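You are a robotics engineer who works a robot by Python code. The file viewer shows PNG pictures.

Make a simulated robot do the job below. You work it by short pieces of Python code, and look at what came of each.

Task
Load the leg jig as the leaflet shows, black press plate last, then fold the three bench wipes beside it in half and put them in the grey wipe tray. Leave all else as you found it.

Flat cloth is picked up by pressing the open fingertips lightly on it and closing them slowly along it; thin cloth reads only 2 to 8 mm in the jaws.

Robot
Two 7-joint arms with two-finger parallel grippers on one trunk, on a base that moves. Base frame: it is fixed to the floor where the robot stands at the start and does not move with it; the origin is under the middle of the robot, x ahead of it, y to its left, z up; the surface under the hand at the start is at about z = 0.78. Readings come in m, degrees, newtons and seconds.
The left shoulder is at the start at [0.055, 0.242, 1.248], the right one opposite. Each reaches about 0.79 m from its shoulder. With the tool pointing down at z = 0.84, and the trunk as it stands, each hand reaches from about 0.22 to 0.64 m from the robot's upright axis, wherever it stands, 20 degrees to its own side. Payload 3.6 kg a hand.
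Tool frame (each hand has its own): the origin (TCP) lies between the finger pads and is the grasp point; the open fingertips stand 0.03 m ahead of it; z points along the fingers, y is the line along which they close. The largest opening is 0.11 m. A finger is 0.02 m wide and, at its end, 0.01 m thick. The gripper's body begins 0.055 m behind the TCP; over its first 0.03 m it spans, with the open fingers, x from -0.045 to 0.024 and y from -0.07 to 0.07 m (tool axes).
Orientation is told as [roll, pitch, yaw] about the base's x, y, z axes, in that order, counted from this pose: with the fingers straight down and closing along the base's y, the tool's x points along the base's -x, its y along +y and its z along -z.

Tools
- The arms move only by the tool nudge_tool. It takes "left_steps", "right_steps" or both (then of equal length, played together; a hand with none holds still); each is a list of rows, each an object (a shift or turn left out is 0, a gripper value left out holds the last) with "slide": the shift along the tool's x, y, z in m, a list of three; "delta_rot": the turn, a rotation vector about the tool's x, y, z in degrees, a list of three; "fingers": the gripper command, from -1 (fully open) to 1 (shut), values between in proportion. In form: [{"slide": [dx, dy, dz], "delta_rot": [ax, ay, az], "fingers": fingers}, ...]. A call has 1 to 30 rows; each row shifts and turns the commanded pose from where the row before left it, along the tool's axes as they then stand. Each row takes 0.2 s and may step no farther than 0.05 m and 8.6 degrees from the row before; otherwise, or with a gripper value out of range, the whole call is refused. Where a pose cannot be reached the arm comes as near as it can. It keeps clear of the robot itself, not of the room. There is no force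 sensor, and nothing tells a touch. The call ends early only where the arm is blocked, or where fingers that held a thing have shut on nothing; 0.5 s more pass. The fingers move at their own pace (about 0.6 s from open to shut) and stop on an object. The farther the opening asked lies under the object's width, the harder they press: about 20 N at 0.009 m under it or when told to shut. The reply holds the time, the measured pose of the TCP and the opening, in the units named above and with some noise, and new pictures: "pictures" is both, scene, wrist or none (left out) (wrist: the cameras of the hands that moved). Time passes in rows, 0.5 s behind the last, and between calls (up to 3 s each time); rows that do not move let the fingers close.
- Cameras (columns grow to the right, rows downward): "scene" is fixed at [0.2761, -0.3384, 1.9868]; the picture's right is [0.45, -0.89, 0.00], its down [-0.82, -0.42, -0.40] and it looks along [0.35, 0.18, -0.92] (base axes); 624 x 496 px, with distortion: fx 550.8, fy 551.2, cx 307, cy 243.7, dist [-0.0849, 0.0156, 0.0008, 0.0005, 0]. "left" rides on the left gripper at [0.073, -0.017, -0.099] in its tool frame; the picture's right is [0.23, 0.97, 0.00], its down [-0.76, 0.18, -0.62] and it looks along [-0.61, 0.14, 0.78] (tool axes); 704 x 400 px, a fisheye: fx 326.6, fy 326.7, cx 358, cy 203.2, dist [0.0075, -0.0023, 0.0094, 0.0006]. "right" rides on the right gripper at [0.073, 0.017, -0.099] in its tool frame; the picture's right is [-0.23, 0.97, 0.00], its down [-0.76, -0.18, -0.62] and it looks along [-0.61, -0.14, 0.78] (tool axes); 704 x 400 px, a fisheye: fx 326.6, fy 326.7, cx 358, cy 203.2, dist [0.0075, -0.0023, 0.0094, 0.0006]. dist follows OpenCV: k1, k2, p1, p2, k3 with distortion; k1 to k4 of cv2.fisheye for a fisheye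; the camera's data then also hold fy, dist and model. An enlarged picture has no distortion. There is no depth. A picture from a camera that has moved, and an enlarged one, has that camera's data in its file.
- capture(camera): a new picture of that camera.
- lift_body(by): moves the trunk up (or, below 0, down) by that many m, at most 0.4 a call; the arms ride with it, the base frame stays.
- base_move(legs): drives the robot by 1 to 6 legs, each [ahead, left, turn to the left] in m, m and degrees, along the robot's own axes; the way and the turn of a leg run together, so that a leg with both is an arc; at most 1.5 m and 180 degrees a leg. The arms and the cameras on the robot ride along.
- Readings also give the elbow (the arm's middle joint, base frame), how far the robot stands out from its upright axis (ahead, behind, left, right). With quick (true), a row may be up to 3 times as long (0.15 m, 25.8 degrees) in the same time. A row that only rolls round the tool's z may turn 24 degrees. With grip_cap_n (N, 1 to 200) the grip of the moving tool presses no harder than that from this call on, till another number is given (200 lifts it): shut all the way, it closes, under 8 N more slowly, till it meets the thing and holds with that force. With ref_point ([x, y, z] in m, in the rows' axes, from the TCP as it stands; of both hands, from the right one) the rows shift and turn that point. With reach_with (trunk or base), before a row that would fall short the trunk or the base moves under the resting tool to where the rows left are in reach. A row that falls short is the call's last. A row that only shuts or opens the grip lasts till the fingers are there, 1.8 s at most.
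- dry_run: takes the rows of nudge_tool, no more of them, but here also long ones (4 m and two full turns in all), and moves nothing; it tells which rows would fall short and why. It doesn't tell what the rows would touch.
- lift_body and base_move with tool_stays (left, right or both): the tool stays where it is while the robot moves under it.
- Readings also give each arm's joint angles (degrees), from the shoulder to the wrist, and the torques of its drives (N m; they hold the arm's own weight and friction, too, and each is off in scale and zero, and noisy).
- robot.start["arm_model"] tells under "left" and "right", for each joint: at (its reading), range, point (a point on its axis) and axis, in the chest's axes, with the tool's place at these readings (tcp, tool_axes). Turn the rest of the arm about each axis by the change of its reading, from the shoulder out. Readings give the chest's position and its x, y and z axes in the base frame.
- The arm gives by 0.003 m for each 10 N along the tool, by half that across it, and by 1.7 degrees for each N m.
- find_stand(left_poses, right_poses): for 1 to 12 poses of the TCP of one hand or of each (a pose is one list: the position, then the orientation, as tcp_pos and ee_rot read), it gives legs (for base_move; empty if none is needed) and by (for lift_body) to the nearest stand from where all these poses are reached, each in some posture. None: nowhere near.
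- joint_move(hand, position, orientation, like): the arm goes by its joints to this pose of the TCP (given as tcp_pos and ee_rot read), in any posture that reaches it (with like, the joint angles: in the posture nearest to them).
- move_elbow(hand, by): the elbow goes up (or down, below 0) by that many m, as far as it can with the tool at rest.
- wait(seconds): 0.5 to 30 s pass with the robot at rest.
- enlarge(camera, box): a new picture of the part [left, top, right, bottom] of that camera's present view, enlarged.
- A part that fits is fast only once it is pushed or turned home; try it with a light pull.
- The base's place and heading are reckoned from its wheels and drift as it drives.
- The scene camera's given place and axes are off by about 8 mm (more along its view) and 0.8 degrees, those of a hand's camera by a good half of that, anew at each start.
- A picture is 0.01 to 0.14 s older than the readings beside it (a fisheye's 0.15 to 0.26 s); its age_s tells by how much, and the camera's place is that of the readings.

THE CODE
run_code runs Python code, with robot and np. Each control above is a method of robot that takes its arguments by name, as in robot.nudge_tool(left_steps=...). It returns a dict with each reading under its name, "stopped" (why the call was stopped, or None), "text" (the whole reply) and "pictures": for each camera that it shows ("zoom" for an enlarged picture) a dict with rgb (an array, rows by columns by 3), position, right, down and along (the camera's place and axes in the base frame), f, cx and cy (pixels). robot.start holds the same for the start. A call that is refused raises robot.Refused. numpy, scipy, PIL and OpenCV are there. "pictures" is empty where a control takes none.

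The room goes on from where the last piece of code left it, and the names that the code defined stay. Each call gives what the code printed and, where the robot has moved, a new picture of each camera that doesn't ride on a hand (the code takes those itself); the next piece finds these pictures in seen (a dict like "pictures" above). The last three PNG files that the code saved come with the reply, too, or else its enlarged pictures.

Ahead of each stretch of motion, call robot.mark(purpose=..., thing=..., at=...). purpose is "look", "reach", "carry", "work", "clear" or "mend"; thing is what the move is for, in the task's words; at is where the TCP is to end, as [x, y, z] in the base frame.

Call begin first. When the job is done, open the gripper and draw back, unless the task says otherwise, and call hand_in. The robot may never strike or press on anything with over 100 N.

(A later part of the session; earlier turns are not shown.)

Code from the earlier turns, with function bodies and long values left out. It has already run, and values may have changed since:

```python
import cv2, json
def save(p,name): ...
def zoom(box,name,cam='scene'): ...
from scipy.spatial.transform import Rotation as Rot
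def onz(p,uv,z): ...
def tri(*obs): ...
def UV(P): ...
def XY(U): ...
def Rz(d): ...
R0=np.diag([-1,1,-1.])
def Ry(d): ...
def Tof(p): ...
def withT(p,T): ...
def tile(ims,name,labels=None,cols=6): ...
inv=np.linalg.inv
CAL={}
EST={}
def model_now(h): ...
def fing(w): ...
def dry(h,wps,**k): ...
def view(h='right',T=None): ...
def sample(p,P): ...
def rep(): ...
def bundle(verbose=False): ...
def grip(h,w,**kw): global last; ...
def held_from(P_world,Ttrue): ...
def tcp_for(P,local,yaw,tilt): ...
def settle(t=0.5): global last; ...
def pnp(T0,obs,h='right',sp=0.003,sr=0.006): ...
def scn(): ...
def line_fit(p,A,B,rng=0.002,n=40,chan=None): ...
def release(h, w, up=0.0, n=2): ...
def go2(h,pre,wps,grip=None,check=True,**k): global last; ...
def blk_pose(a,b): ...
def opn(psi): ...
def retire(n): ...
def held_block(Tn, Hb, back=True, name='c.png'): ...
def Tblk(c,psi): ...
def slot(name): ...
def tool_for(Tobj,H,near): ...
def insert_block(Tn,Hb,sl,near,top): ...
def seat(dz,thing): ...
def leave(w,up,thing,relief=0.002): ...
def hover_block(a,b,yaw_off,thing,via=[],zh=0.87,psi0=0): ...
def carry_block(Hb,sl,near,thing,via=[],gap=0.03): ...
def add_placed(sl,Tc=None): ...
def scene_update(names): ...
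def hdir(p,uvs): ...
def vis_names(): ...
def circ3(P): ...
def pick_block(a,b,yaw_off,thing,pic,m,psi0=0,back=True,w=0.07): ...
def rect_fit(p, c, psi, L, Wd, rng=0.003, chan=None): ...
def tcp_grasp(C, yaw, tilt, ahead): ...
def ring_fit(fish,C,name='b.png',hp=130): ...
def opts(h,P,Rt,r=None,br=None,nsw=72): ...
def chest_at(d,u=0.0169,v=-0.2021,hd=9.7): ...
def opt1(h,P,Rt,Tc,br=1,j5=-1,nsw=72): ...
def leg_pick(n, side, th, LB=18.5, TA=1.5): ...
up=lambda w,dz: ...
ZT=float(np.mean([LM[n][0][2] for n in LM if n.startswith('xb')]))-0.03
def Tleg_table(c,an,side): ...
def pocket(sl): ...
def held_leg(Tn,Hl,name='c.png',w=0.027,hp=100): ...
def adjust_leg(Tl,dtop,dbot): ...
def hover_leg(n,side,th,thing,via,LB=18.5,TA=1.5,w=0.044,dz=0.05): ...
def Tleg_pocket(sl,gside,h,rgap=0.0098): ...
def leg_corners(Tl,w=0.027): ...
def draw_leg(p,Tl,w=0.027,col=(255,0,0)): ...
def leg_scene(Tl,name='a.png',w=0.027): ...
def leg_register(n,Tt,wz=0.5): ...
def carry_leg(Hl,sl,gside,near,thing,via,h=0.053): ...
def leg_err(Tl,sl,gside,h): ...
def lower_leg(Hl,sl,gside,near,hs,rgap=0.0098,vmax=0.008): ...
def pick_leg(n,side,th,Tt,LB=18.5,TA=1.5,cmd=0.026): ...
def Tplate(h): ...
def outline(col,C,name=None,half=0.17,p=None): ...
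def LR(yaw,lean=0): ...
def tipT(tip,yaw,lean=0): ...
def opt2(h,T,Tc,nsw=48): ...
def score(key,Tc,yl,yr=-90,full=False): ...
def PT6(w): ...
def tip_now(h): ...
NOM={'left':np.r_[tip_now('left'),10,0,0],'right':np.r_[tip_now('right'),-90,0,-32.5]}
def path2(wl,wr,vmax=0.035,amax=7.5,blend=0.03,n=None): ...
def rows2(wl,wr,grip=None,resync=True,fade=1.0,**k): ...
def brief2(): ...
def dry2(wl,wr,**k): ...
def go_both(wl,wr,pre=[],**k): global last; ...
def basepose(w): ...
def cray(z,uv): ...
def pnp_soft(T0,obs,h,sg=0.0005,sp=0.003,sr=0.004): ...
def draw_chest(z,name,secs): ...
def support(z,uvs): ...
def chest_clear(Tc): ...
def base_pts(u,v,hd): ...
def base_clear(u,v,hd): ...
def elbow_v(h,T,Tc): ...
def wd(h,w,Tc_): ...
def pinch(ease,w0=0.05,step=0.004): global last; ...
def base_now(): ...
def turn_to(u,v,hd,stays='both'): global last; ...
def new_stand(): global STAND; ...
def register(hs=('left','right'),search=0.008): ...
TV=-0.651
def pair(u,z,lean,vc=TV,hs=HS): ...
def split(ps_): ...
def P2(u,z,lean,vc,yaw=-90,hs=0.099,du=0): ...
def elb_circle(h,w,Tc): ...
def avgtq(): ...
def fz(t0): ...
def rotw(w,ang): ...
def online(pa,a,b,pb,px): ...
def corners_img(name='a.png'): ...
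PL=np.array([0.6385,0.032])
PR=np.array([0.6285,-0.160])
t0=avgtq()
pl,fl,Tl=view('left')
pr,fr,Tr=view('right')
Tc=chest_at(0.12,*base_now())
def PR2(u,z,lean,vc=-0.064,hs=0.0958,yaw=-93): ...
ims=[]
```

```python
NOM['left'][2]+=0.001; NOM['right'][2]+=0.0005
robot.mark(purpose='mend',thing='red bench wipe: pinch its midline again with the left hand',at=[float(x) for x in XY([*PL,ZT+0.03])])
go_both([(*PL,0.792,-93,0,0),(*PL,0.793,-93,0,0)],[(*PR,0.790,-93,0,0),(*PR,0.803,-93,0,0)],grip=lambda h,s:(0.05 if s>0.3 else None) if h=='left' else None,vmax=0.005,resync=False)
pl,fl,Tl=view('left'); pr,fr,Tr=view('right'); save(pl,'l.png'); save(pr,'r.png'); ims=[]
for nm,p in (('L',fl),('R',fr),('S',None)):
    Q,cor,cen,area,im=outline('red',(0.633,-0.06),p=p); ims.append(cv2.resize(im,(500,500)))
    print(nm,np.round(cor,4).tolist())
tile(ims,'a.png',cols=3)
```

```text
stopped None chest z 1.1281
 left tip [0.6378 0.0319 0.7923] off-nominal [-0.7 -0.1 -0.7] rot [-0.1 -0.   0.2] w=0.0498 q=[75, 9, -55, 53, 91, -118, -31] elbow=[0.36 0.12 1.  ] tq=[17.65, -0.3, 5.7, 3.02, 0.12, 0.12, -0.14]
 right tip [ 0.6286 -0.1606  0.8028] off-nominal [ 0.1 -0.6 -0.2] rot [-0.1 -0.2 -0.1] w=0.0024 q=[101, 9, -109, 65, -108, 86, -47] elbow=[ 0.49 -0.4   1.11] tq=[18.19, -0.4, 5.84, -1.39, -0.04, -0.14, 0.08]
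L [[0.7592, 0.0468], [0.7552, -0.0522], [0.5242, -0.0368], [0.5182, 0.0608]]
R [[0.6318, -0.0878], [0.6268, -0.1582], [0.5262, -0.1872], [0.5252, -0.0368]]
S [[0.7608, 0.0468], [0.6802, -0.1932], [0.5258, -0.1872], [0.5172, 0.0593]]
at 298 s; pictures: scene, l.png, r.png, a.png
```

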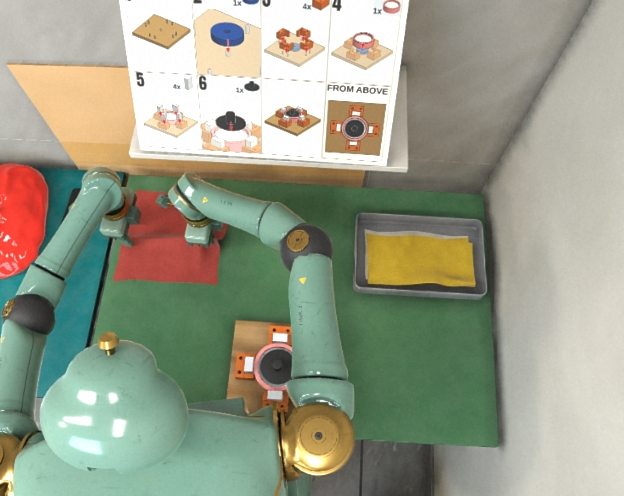

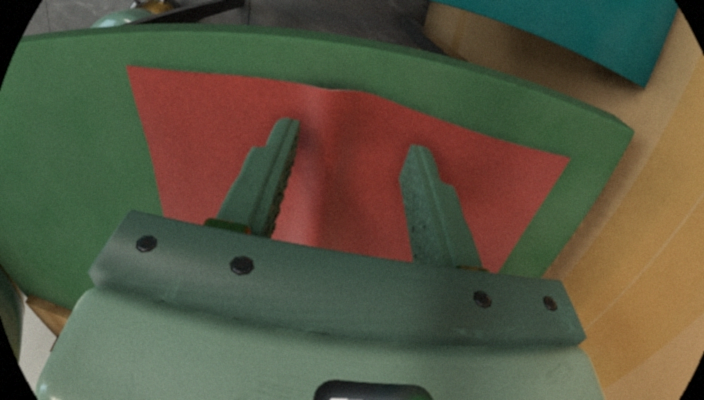

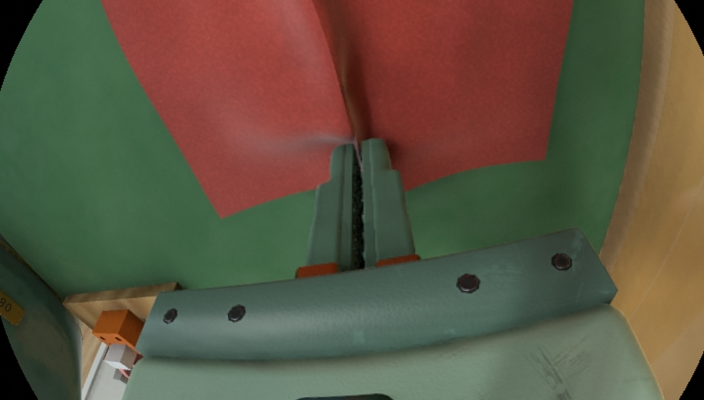

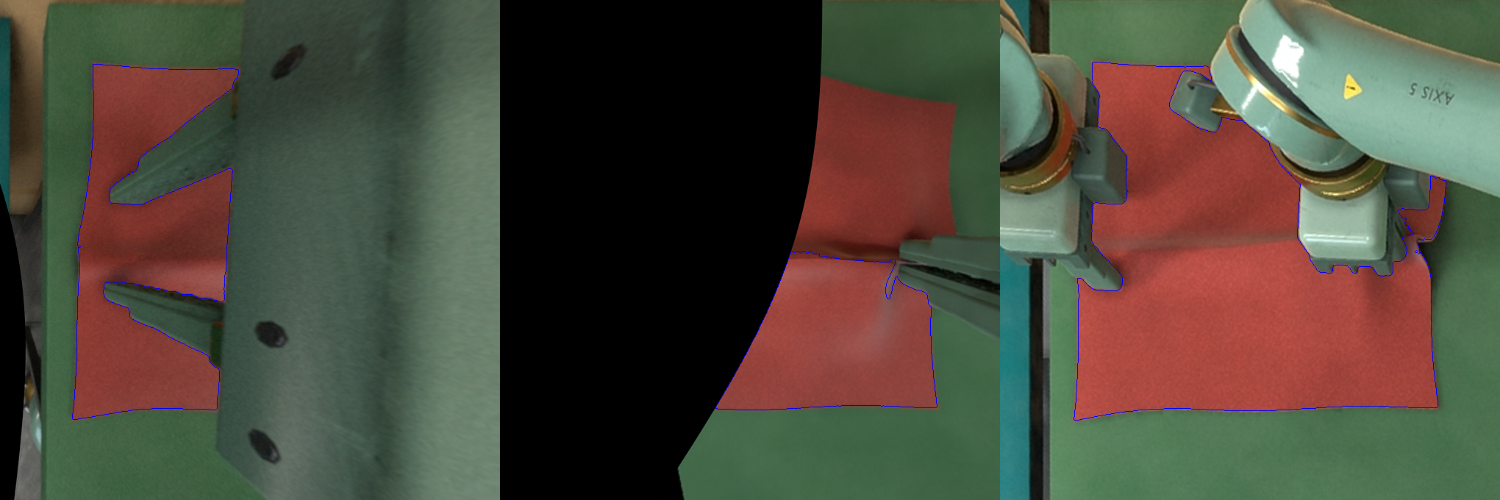

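```python
PL=np.array([0.638,0.027]); WR=tuple(NOM['right'])
t0=avgtq()
go_both([(*PL,0.788,-93,0,0),(*PL,ZT+0.0012,-93,0,0)],[WR,WR],vmax=0.005,blend=0.003,resync=False)
print(fz(t0))
pl,fl,Tl=view('left'); save(pl,'l.png'); Q,cor,cen,area,im=outline('red',(0.633,-0.06),p=fl); print(np.round(cor,4).tolist()); zl=zoom([250,40,470,260],'b.png',cam='left')
```

```text
stopped None chest z 1.1284
 left tip [0.6371 0.0274 0.7831] off-nominal [-0.9  0.4  2.7] rot [-0.1  0.1  0.2] w=0.0497 q=[75, 8, -56, 52, 89, -116, -32] elbow=[0.36 0.11 1.  ] tq=[14.74, -0.83, 4.63, 2.21, 0.2, 0.6, -0.16]
 right tip [ 0.6287 -0.1606  0.8027] off-nominal [ 0.2 -0.6 -0.3] rot [-0.1 -0.2 -0.2] w=0.0024 q=[100, 9, -109, 64, -108, 86, -47] elbow=[ 0.49 -0.4   1.11] tq=[18.07, -0.29, 5.94, -1.4, -0.03, -0.11, 0.12]
{'left': (5.2, [-1.3, 3.1, 7.0]), 'right': (0.1, [-0.1, -0.1, 0.0])}
[[0.7598, 0.0462], [0.7552, -0.0468], [0.5252, -0.0312], [0.5188, 0.0608]]
at 300 s; pictures: scene, l.png, b.png
```

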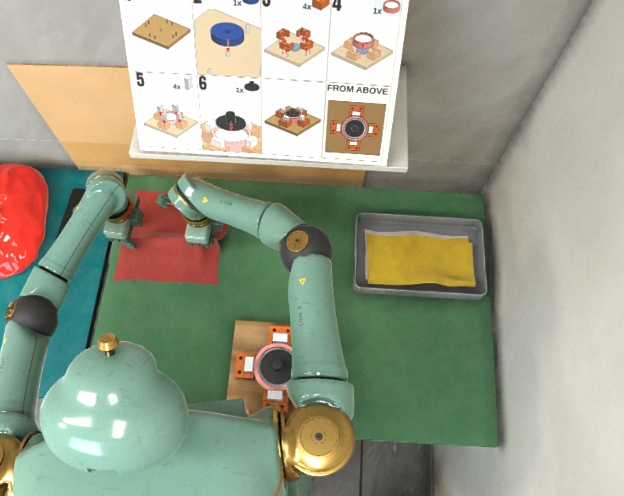

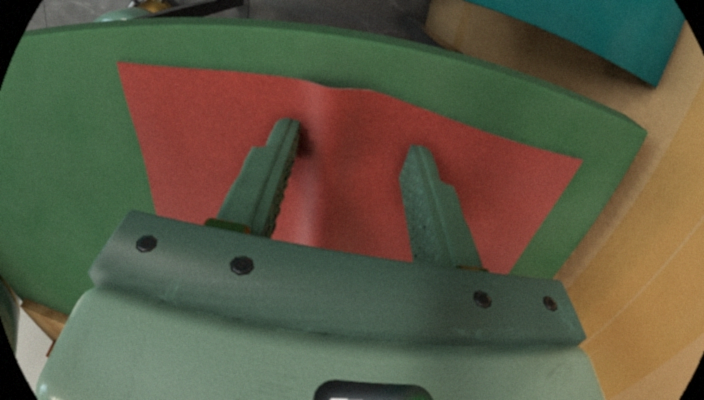

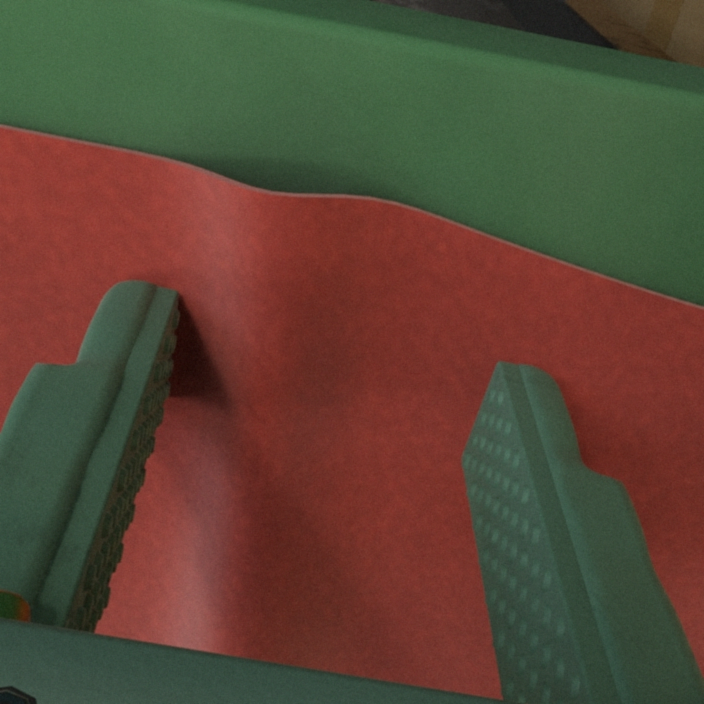

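```python
ws=list(np.arange(0.046,0.0125,-0.004))
last=robot.nudge_tool(left_steps=[{'fingers':fing(w)} for w in ws]+[{'fingers':1.0},{'fingers':1.0}],pictures='none'); brief2()
pl,fl,Tl=view('left'); pr,fr,Tr=view('right'); save(pl,'l.png'); save(pr,'r.png'); ims=[]
for nm,p in (('L',fl),('R',fr),('S',None)):
    Q,cor,cen,area,im=outline('red',(0.633,-0.06),p=p); ims.append(cv2.resize(im,(500,500)))
    print(nm,np.round(cor,4).tolist())
tile(ims,'a.png',cols=3)
```

```text
stopped None chest z 1.1283
 left tip [0.6366 0.027  0.7831] off-nominal [-1.4  0.   2.7] rot [-0.1 -0.1 -0.1] w=0.0070 q=[75, 9, -56, 52, 89, -116, -32] elbow=[0.36 0.11 1.  ] tq=[14.73, -1.05, 4.64, 1.96, 0.1, 0.59, -0.16]
 right tip [ 0.6288 -0.1606  0.8028] off-nominal [ 0.3 -0.6 -0.2] rot [-0.1 -0.2 -0.1] w=0.0024 q=[100, 9, -109, 64, -108, 86, -47] elbow=[ 0.49 -0.4   1.11] tq=[18.73, -0.31, 6.04, -1.41, -0.02, -0.15, 0.07]
L [[0.7468, 0.0503], [0.7498, -0.0462], [0.5362, -0.0342], [0.5392, 0.0668]]
R [[0.6308, -0.0872], [0.6262, -0.1582], [0.5252, -0.1808], [0.5348, -0.0422]]
S [[0.7482, 0.0452], [0.6792, -0.1928], [0.5252, -0.1812], [0.5382, 0.0652]]
at 309 s; pictures: scene, l.png, r.png, a.png
```

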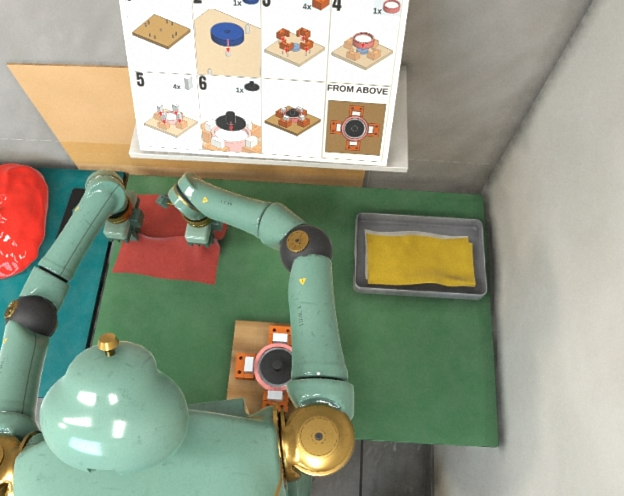

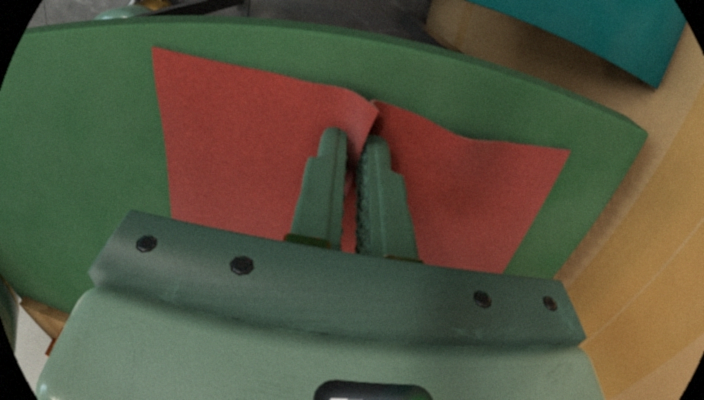

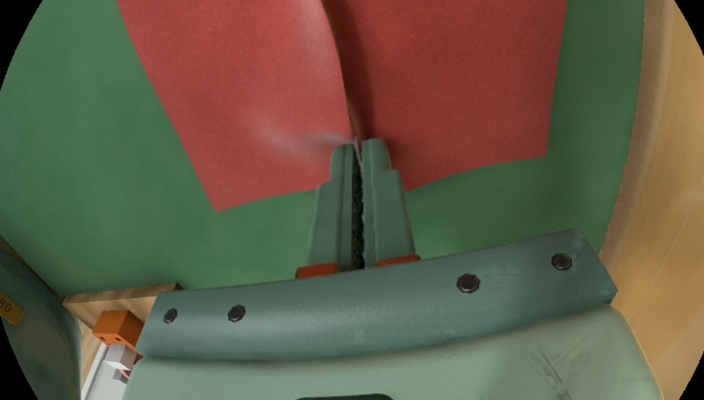

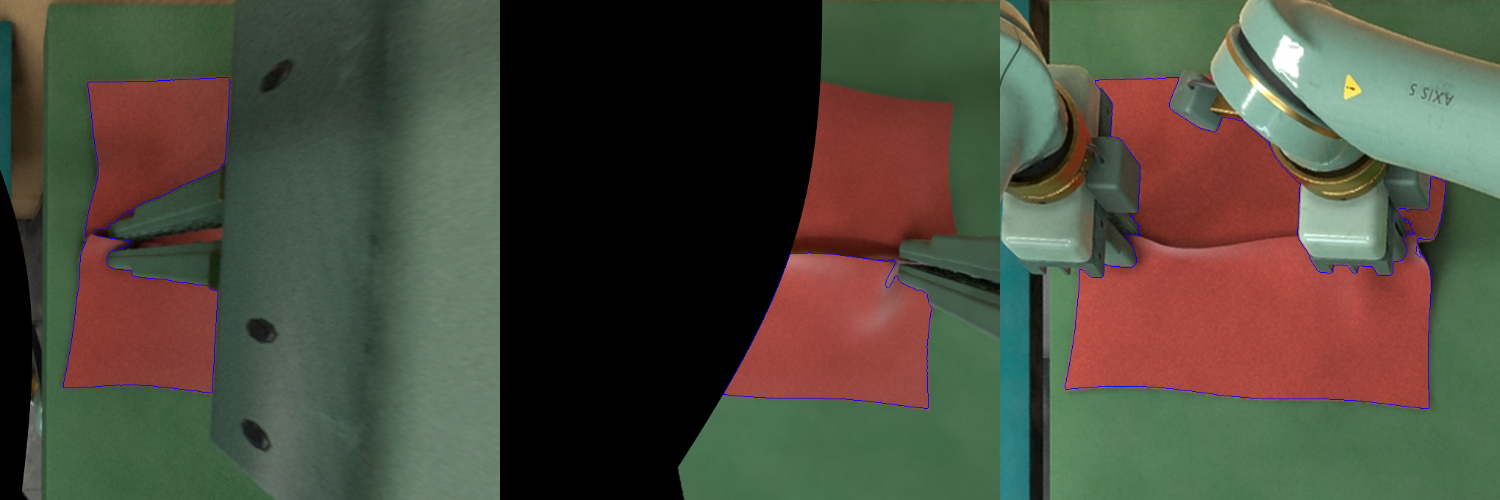

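```python
k=dict(vc=-0.0665,hs=0.0945)
P=[PR2(0.633,0.825,1,**k),PR2(0.630,0.86,8,**k),PR2(0.622,0.895,19,**k),PR2(0.58,0.928,21,**k),PR2(0.52,0.957,15,**k)]
for p in P:
    T=PT6(p[1]); Wc=T[:3,3]-0.19*T[:3,2]; print(round(np.hypot(max(0.616-Wc[0],0),max(1.175-Wc[2],0))-0.047,3),end=' ')
robot.mark(purpose='work',thing='red bench wipe: lift by its midline to fold it in half',at=[float(x) for x in XY(PT6(P[-1][1])[:3,3])])
go_both(*split(P),vmax=0.02,blend=0.03,resync=False)
pl,fl,Tl=view('left'); pr,fr,Tr=view('right'); z=zoom([40,190,260,370],'a.png'); zr=zoom([260,0,460,200],'b.png',cam='right'); zl=zoom([240,10,440,210],'c.png',cam='left')
u0,v0,h0=base_now()
for h in ('left','right'):
    E=UV(last[h+'_elbow']); print(h,'elbow',np.round(E,3),'r',np.hypot(E[0]-u0,E[1]-v0),'ang',np.degrees(np.arctan2(E[1]-v0,E[0]-u0)))
```

```text
0.083 0.053 0.054 0.08 0.111 stopped None chest z 1.1281
 left tip [0.5239 0.0278 0.957 ] off-nominal [-1.  -0.1  0. ] rot [0.1 0.1 0. ] w=0.0023 q=[85, 35, -61, 112, 120, -133, 13] elbow=[0.31 0.24 1.06] tq=[14.27, 0.57, 7.76, -0.07, -0.08, -0.02, -0.17]
 right tip [ 0.5152 -0.1605  0.9562] off-nominal [ 0.2  0.3 -0.8] rot [ 0.  -0.  -0.2] w=0.0024 q=[123, 17, -104, 109, -117, 95, -14] elbow=[ 0.47 -0.45  1.23] tq=[14.95, 0.52, 6.76, -2.65, -0.19, -0.1, 0.05]
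left elbow [0.312 0.243 1.058] r 0.5334507452579628 ang 59.393856276216084
right elbow [ 0.473 -0.446  1.228] r 0.4894829422037902 ang -28.004789408252172
at 314 s; pictures: scene, a.png, b.png, c.png
```

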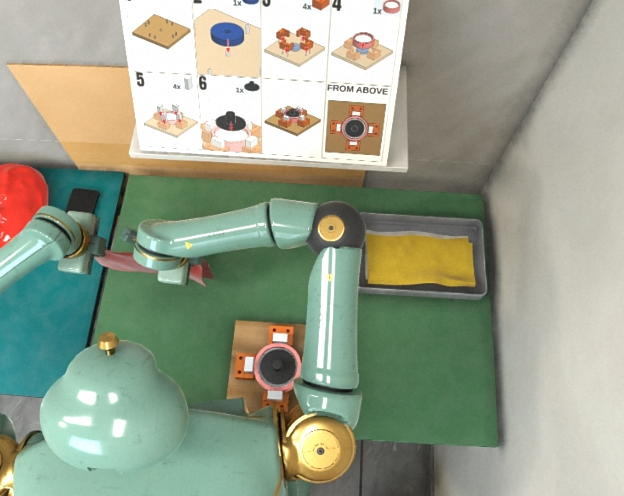

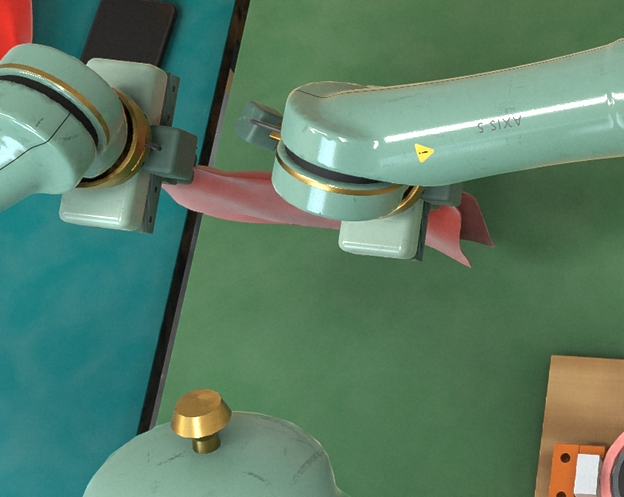

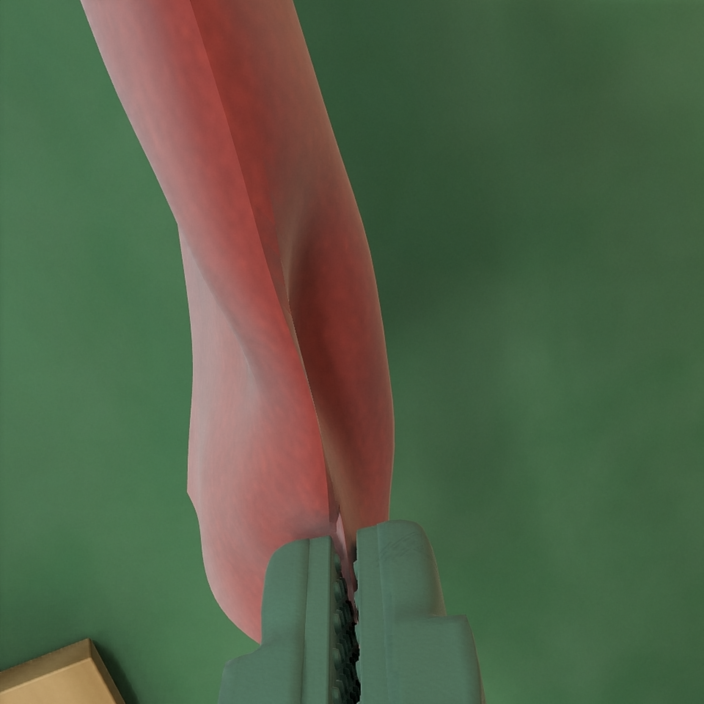

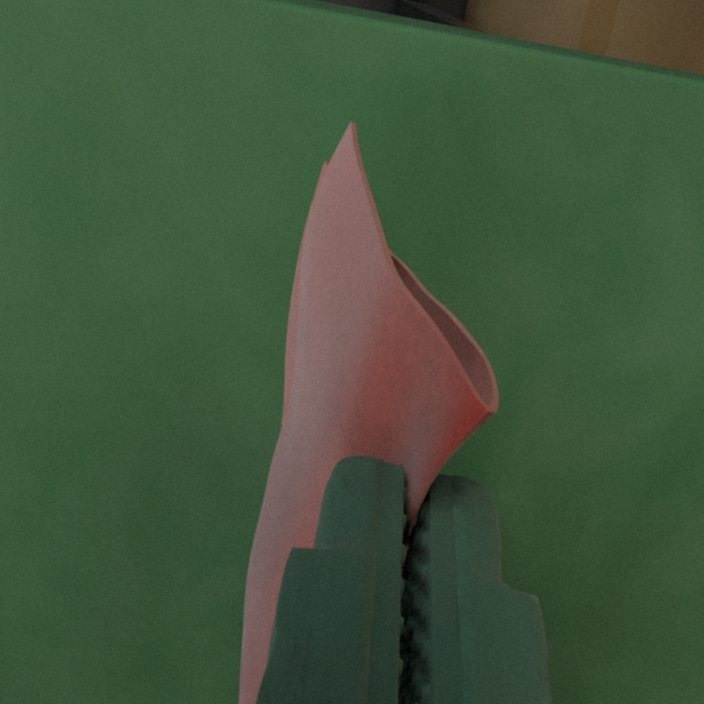

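```python
def dec6(T):
    a,b,c=Rot.from_matrix(T[:3,:3]@R0.T).as_euler('YZY',degrees=True)
    if b>0: a,b,c=a+180,-b,c+180
    wrap=lambda x:(x+180)%360-180
    return np.r_[T[:3,3]+0.03*T[:3,2],b,-wrap(a),-wrap(c)]
assert np.allclose(dec6(PT6(NOM['left'])),NOM['left'],atol=1e-6)
HR=0.0945; VCR=TV-0.002
robot.mark(purpose='carry',thing='folded red bench wipe to the grey wipe tray',at=[float(x) for x in XY(PT6(pair(0.57,0.81,28,VCR,HR)[1])[:3,3])])
before={h:model_now(h) for h in ('left','right')}; off={h:inv(before[h])@PT6(NOM[h]) for h in before}
last=robot.base_move(legs=[[0.0,0.0,float(-30.0-h0)]]); print(last['stopped'],base_now())
for h in before: NOM[h]=dec6(model_now(h)@off[h]); print(np.round(NOM[h],3))
EST.clear(); brief2()
pl,fl,Tl=view('left'); pr,fr,Tr=view('right'); save(pl,'l.png'); save(pr,'r.png')
```

```text
None (np.float64(0.037397621395937955), np.float64(-0.21110469349386007), np.float64(-30.088740587241304))
[   0.567   -0.347    0.957 -131.824   20.433   13.252]
[   0.436   -0.484    0.957 -131.753   20.273   13.119]
stopped None chest z 1.1282
 left tip [ 0.5657 -0.346   0.9568] off-nominal [-0.8  0.6  0. ] rot [0.1 0.1 0. ] w=0.0023 q=[85, 35, -61, 112, 119, -133, 13] elbow=[ 0.55 -0.05  1.06] tq=[13.87, 1.17, 8.39, 0.19, -0.13, 0.12, -0.21]
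 right tip [ 0.4366 -0.4833  0.9563] off-nominal [ 0.4  0.2 -0.8] rot [ 0.  -0.  -0.2] w=0.0024 q=[123, 17, -104, 109, -117, 95, -14] elbow=[ 0.22 -0.67  1.23] tq=[15.1, 0.94, 6.43, -2.45, -0.19, -0.12, 0.1]
at 317 s; pictures: scene, l.png, r.png
```

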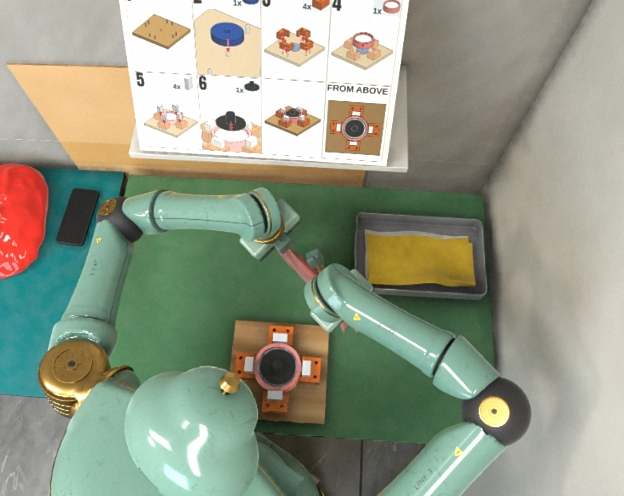

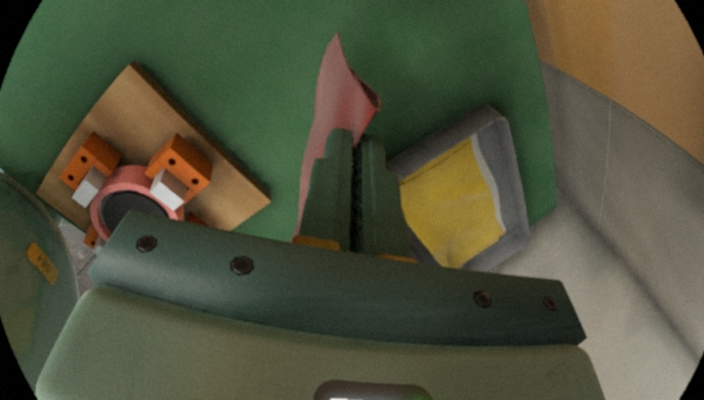

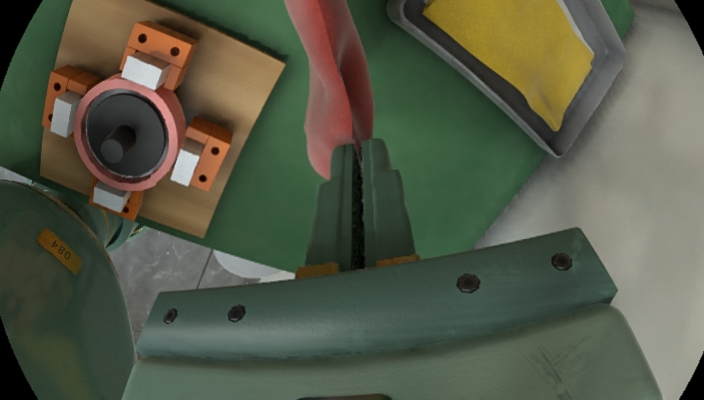

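```python
old={h:model_now(h) for h in ('left','right')}
new_stand(); register()
for h in old:
    NOM[h]=dec6(model_now(h)@inv(old[h])@PT6(NOM[h])); print(h,np.round(NOM[h],4))
print(base_now())
def G(u,v,z,psi,lean,hs=HR):
    out=[]
    for sg in (1,-1):
        T=np.eye(4); T[:3,:3]=Rz(psi)@Ry(-lean)@Rz(-90)@R0; T[:3,3]=np.array([u,v,z])+Rz(psi)@[0,sg*hs,0]-0.03*T[:3,2]; out.append(tuple(dec6(T)))
    return tuple(out)
P_in=[G(0.515,-0.485,0.96,-30,19),G(0.535,-0.55,0.962,-17,24),G(0.57,-0.61,0.962,-6,32),G(0.62,-0.64,0.962,0,43),G(0.668,VCR,0.958,0,54),G(0.682,VCR,0.934,0,56)]
P_lay=[pair(0.679,0.926,55,VCR,HR),pair(0.676,0.902,54,VCR,HR),pair(0.586,0.819,32,VCR,HR),pair(0.574,0.808,29,VCR,HR)]
print(np.round(P_in,3)[:,0])
dry2(*split(P_in),vmax=0.025,blend=0.03); dry2(*split(P_in+P_lay),vmax=0.03,blend=0.02)
Tc=chest_at(0.12,*base_now())
print([(round(wd('left',a,Tc),3),round(wd('right',b,Tc),3)) for a,b in P_in+P_lay])
pl,fl,Tl=view('left'); zl=zoom([240,10,440,210],'c.png',cam='left'); z=zoom([250,220,380,350],'a.png')
```

```text
left {'jFa': [-0.22, -0.29], 'jFb': [-0.25, -0.21], 'jLa': [0.57, 0.02], 'jLb': [0.5, -0.09], 'jNb': [0.35, 0.38]}
right {'jFa': [-0.35, -0.56], 'jFb': [-0.24, -0.52], 'jLb': [-0.14, -0.12], 'jNa': [-0.27, -0.29], 'jRa': [0.21, 0.01], 'jRb': [0.32, 0.78]}
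D [ 0.0003  0.0015  0.0044 -0.0005  0.0032 -0.0001 -0.0004  0.0027  0.002 ] Xl mm [ 2.51  2.54 -0.14] deg [ 0.15 -0.32 -0.01]
left mm [-0.01  0.17 -0.1 ] deg [ 0.03  0.01 -0.06] {'jFa': [-0.09, -0.04], 'jFb': [0.01, 0.01], 'jLa': [0.02, 0.01], 'jLb': [0.07, 0.01], 'jNb': [-0.0, 0.01]}
right mm [ 0.02  0.01 -1.04] deg [-0.13 -0.05  0.03] {'jFa': [-0.12, -0.16], 'jFb': [-0.01, -0.18], 'jLb': [-0.02, 0.23], 'jNa': [-0.32, -0.14], 'jRa': [0.21, 0.07], 'jRb': [0.26, 0.79]}
left [   0.5674   -0.3459    0.9566 -131.7263   20.3792   13.0804]
right [   0.4371   -0.4829    0.9572 -131.6264   20.261    13.0737]
(np.float64(0.03766199381373751), np.float64(-0.21139991428311156), np.float64(-29.983455117087104))
[[   0.562   -0.403    0.96  -118.214   21.683   10.645]
 [   0.563   -0.46     0.962 -105.491   24.965    7.088]
 [   0.58    -0.516    0.962  -95.086   32.142    3.188]
 [   0.62    -0.546    0.962  -90.      43.      -0.   ]
 [   0.668   -0.558    0.958  -90.      54.      -0.   ]
 [   0.682   -0.558    0.934  -90.      56.      -0.   ]]
19 every row is in reach
22 every row is in reach
[(np.float64(0.414), np.float64(0.415)), (np.float64(0.454), np.float64(0.45)), (np.float64(0.508), np.float64(0.5)), (np.float64(0.548), np.float64(0.543)), (np.float64(0.57), np.float64(0.568)), (np.float64(0.577), np.float64(0.579)), (np.float64(0.577), np.float64(0.579)), (np.float64(0.58), np.float64(0.581)), (np.float64(0.572), np.float64(0.562)), (np.float64(0.573), np.float64(0.561))]
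at 317 s; pictures: scene, b.png, c.png, a.png
```

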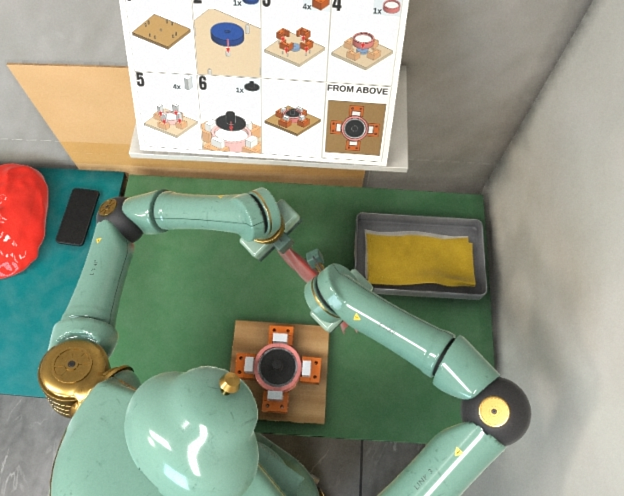

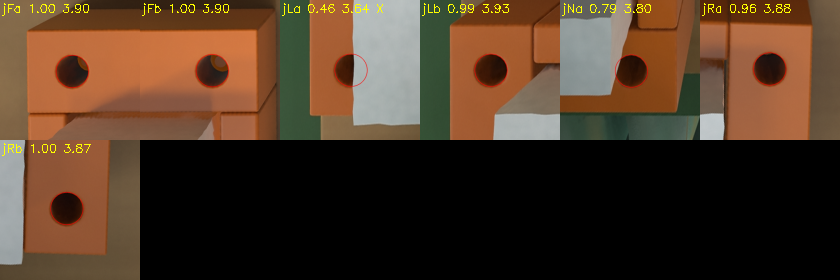

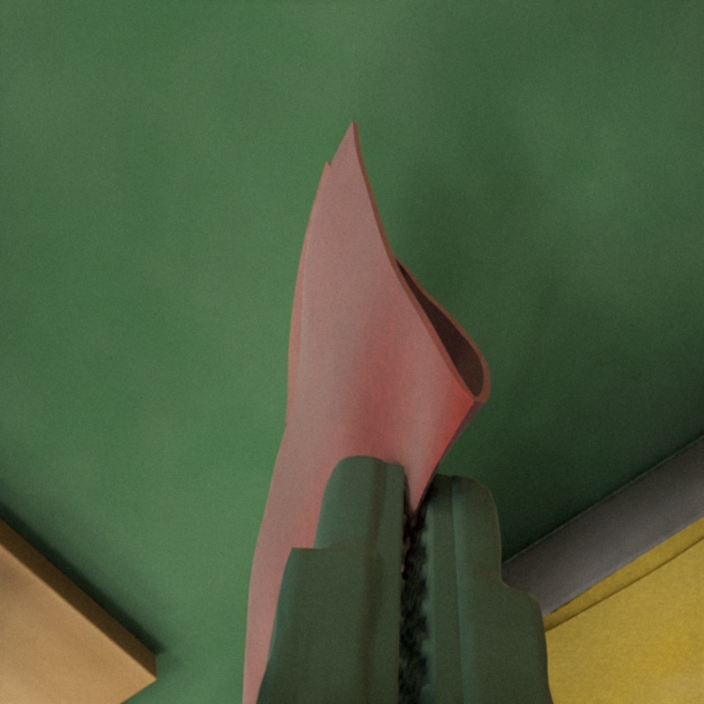

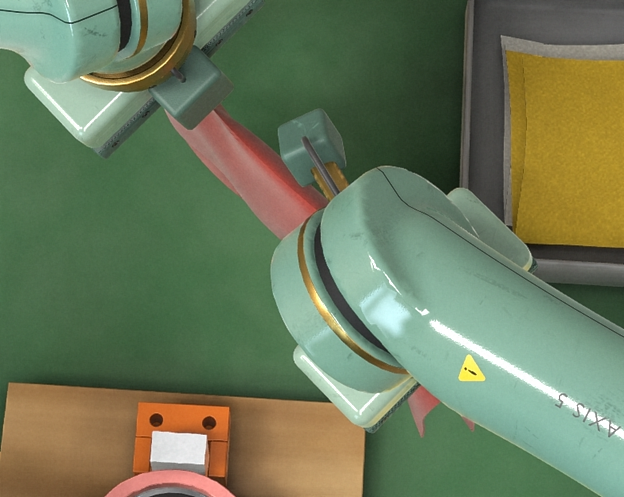

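```python
go_both(*split(P_in),vmax=0.025,blend=0.03,resync=False)
pl,fl,Tl=view('left'); pr,fr,Tr=view('right'); z=zoom([340,170,510,310],'a.png'); zl=zoom([160,0,400,200],'b.png',cam='left'); zr=zoom([170,20,410,240],'c.png',cam='right')
```

```text
stopped None chest z 1.1278
 left tip [ 0.6809 -0.5578  0.932 ] off-nominal [-1.1  0.7 -2. ] rot [ 0.4  0.3 -0. ] w=0.0023 q=[93, -11, -90, 47, 59, -104, 34] elbow=[ 0.46 -0.28  1.08] tq=[18.14, -1.21, 5.75, -0.13, -0.66, -0.26, -0.17]
 right tip [ 0.6818 -0.7482  0.935 ] off-nominal [-0.2 -0.7  1. ] rot [-0.3  0.  -0.1] w=0.0024 q=[95, 22, -88, 48, -96, 34, -107] elbow=[ 0.21 -0.7   1.09] tq=[20.53, 0.5, 6.08, -0.04, 0.06, -0.71, 0.04]
at 322 s; pictures: scene, a.png, b.png, c.png
```

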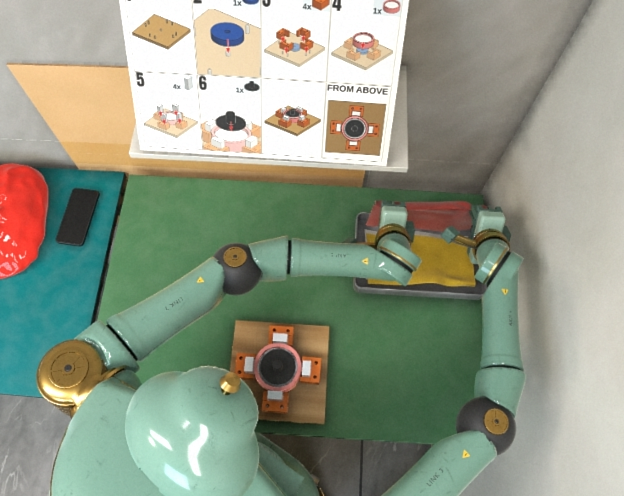

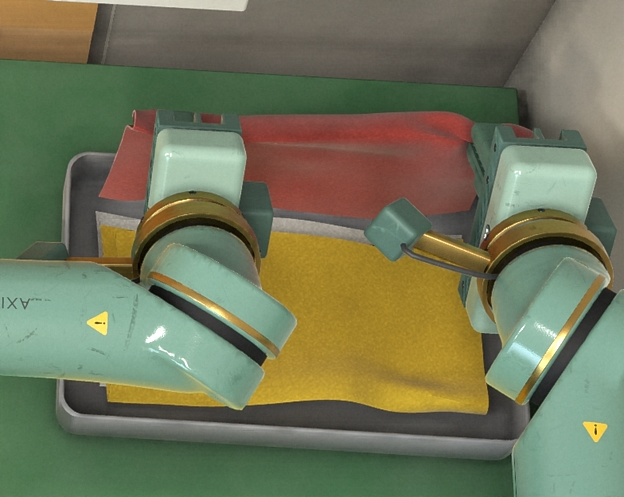

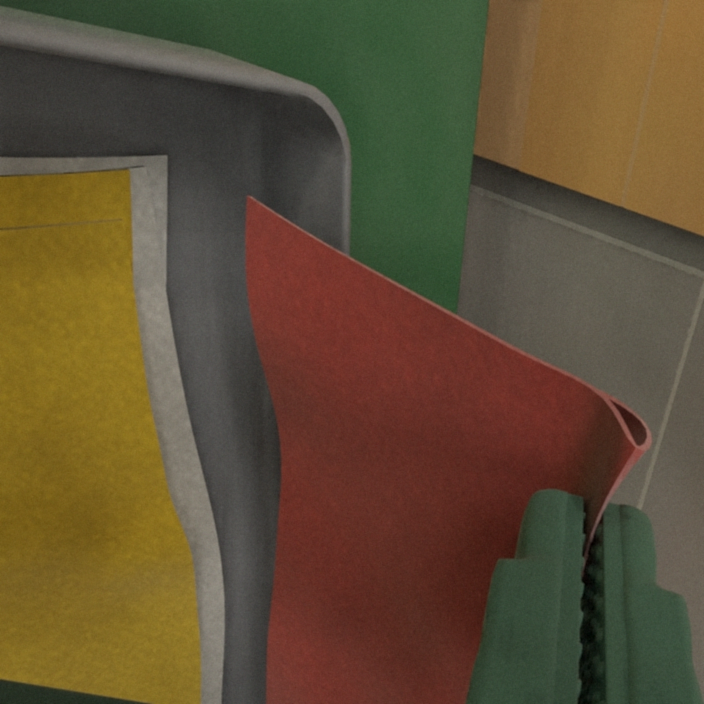

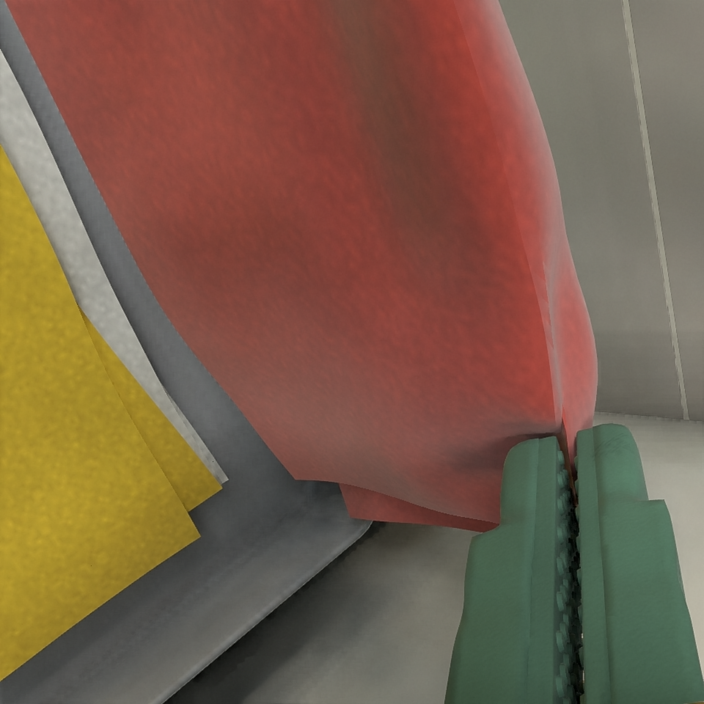

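```python
zs=withT(z,CAL['Tsc']); zl_=withT(zl,Tof(fl)); zr_=withT(zr,Tof(fr))
print('near L',tri((zs,[98,197]),(zl_,[248,196])))
for zz in (0.815,0.825,0.835): print(zz,'near R',np.round(onz(zr_,[295,479],zz),4),'far R',np.round(onz(zr_,[351,518],zz),4),'rim corner',np.round(onz(zr_,[372,522],0.823),4))
```

```text
near L (array([ 0.6713, -0.5202,  0.8421]), array([0.0009, 0.0009]))
0.815 near R [ 0.6926 -0.7739  0.815 ] far R [ 0.7044 -0.7971  0.815 ] rim corner [ 0.7061 -0.7984  0.823 ]
0.825 near R [ 0.6872 -0.7689  0.825 ] far R [ 0.6984 -0.791   0.825 ] rim corner [ 0.7061 -0.7984  0.823 ]
0.835 near R [ 0.6817 -0.7639  0.835 ] far R [ 0.6924 -0.7849  0.835 ] rim corner [ 0.7061 -0.7984  0.823 ]
at 322 s; pictures: none, as the robot has not moved
```

```python
VCR=TV+0.002
P_lay=[pair(0.678,0.924,55,VCR,HR),pair(0.676,0.890,54,VCR,HR),pair(0.590,0.820,33,VCR,HR),pair(0.577,0.809,30,VCR,HR)]
go_both(*split(P_lay),vmax=0.014,blend=0.02)
pl,fl,Tl=view('left'); pr,fr,Tr=view('right'); z=zoom([340,190,510,320],'a.png'); zl=zoom([290,20,520,250],'b.png',cam='left'); zr=zoom([270,0,510,240],'c.png',cam='right')
```

```text
stopped None chest z 1.1282
 left tip [ 0.5775 -0.5541  0.8082] off-nominal [ 0.5  0.4 -0.8] rot [-0.2  0.2  0.1] w=0.0023 q=[82, -11, -83, 52, 72, -106, 36] elbow=[ 0.45 -0.27  1.03] tq=[16.74, -2.61, 6.0, 1.1, -0.36, -0.16, -0.17]
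 right tip [ 0.5765 -0.7428  0.8092] off-nominal [-0.5  0.7  0.2] rot [ 0.1 -0.  -0.1] w=0.0024 q=[94, 28, -102, 59, -102, 51, -102] elbow=[ 0.19 -0.72  1.08] tq=[18.74, 0.1, 5.89, -0.92, -0.07, -0.56, 0.09]
at 326 s; pictures: scene, a.png, b.png, c.png
```

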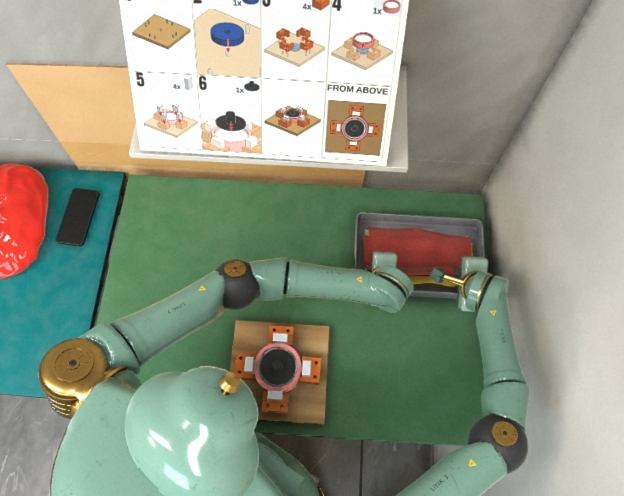

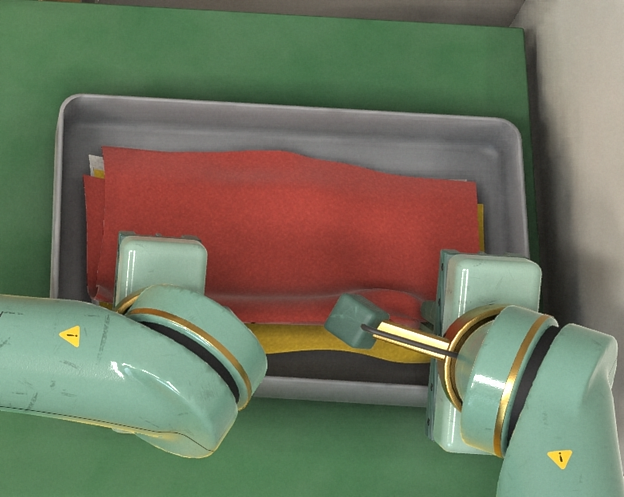

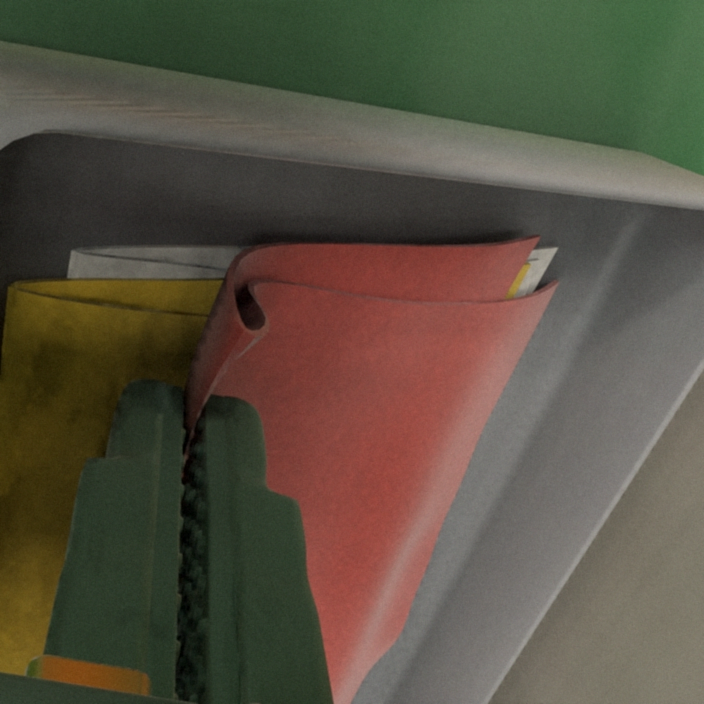

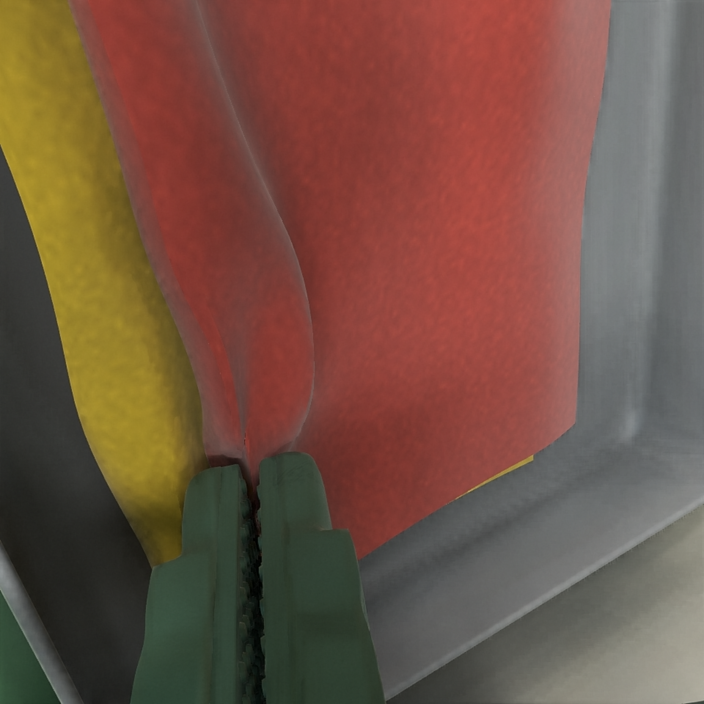

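```python
go_both(*split([pair(0.570,0.807,27,VCR,HR)]),vmax=0.006,resync=False)
P=[pair(0.554,0.841,27,VCR,HR),pair(0.535,0.872,20,VCR+0.006,HR)]
robot.mark(purpose='clear',thing='red bench wipe in the grey wipe tray',at=[float(x) for x in XY(PT6(P[-1][1])[:3,3])])
go_both(*split(P),pre=[{'fingers':fing(0.02)},{'fingers':fing(0.02)}],grip=0.02,vmax=0.015,blend=0.02,resync=False)
pl,fl,Tl=view('left'); pr,fr,Tr=view('right')
zs=corners_img(); zr=zoom([300,0,540,240],'c.png',cam='right'); zl=zoom([300,40,520,260],'b.png',cam='left')
```

```text
stopped None chest z 1.1282
 left tip [ 0.5705 -0.5545  0.8066] off-nominal [ 0.5  0.  -0.4] rot [-0.2  0.1  0.1] w=0.0023 q=[82, -11, -82, 51, 74, -106, 36] elbow=[ 0.45 -0.27  1.03] tq=[15.93, -3.18, 6.31, 1.08, -0.21, -0.06, -0.23]
 right tip [ 0.5697 -0.7434  0.8068] off-nominal [-0.3  0.1 -0.2] rot [ 0.  -0.2 -0.1] w=0.0024 q=[95, 27, -103, 58, -102, 54, -103] elbow=[ 0.19 -0.72  1.08] tq=[18.8, 0.66, 6.07, -0.87, -0.03, -0.44, 0.08]
stopped None chest z 1.1282
 left tip [ 0.5352 -0.5483  0.8716] off-nominal [ 0.2  0.2 -0.4] rot [-0.3  0.1  0.3] w=0.0204 q=[86, -8, -75, 62, 90, -123, 46] elbow=[ 0.46 -0.26  1.05] tq=[16.52, -2.52, 6.79, 0.93, -0.22, -0.06, -0.19]
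 right tip [ 0.5345 -0.737   0.8725] off-nominal [-0.5  0.5  0.5] rot [ 0.1 -0.1  0.1] w=0.0204 q=[106, 32, -106, 68, -102, 69, -103] elbow=[ 0.17 -0.74  1.14] tq=[17.73, -0.78, 6.31, -1.59, 0.06, -0.38, 0.02]
at 330 s; pictures: scene, a.png, c.png, b.png
```

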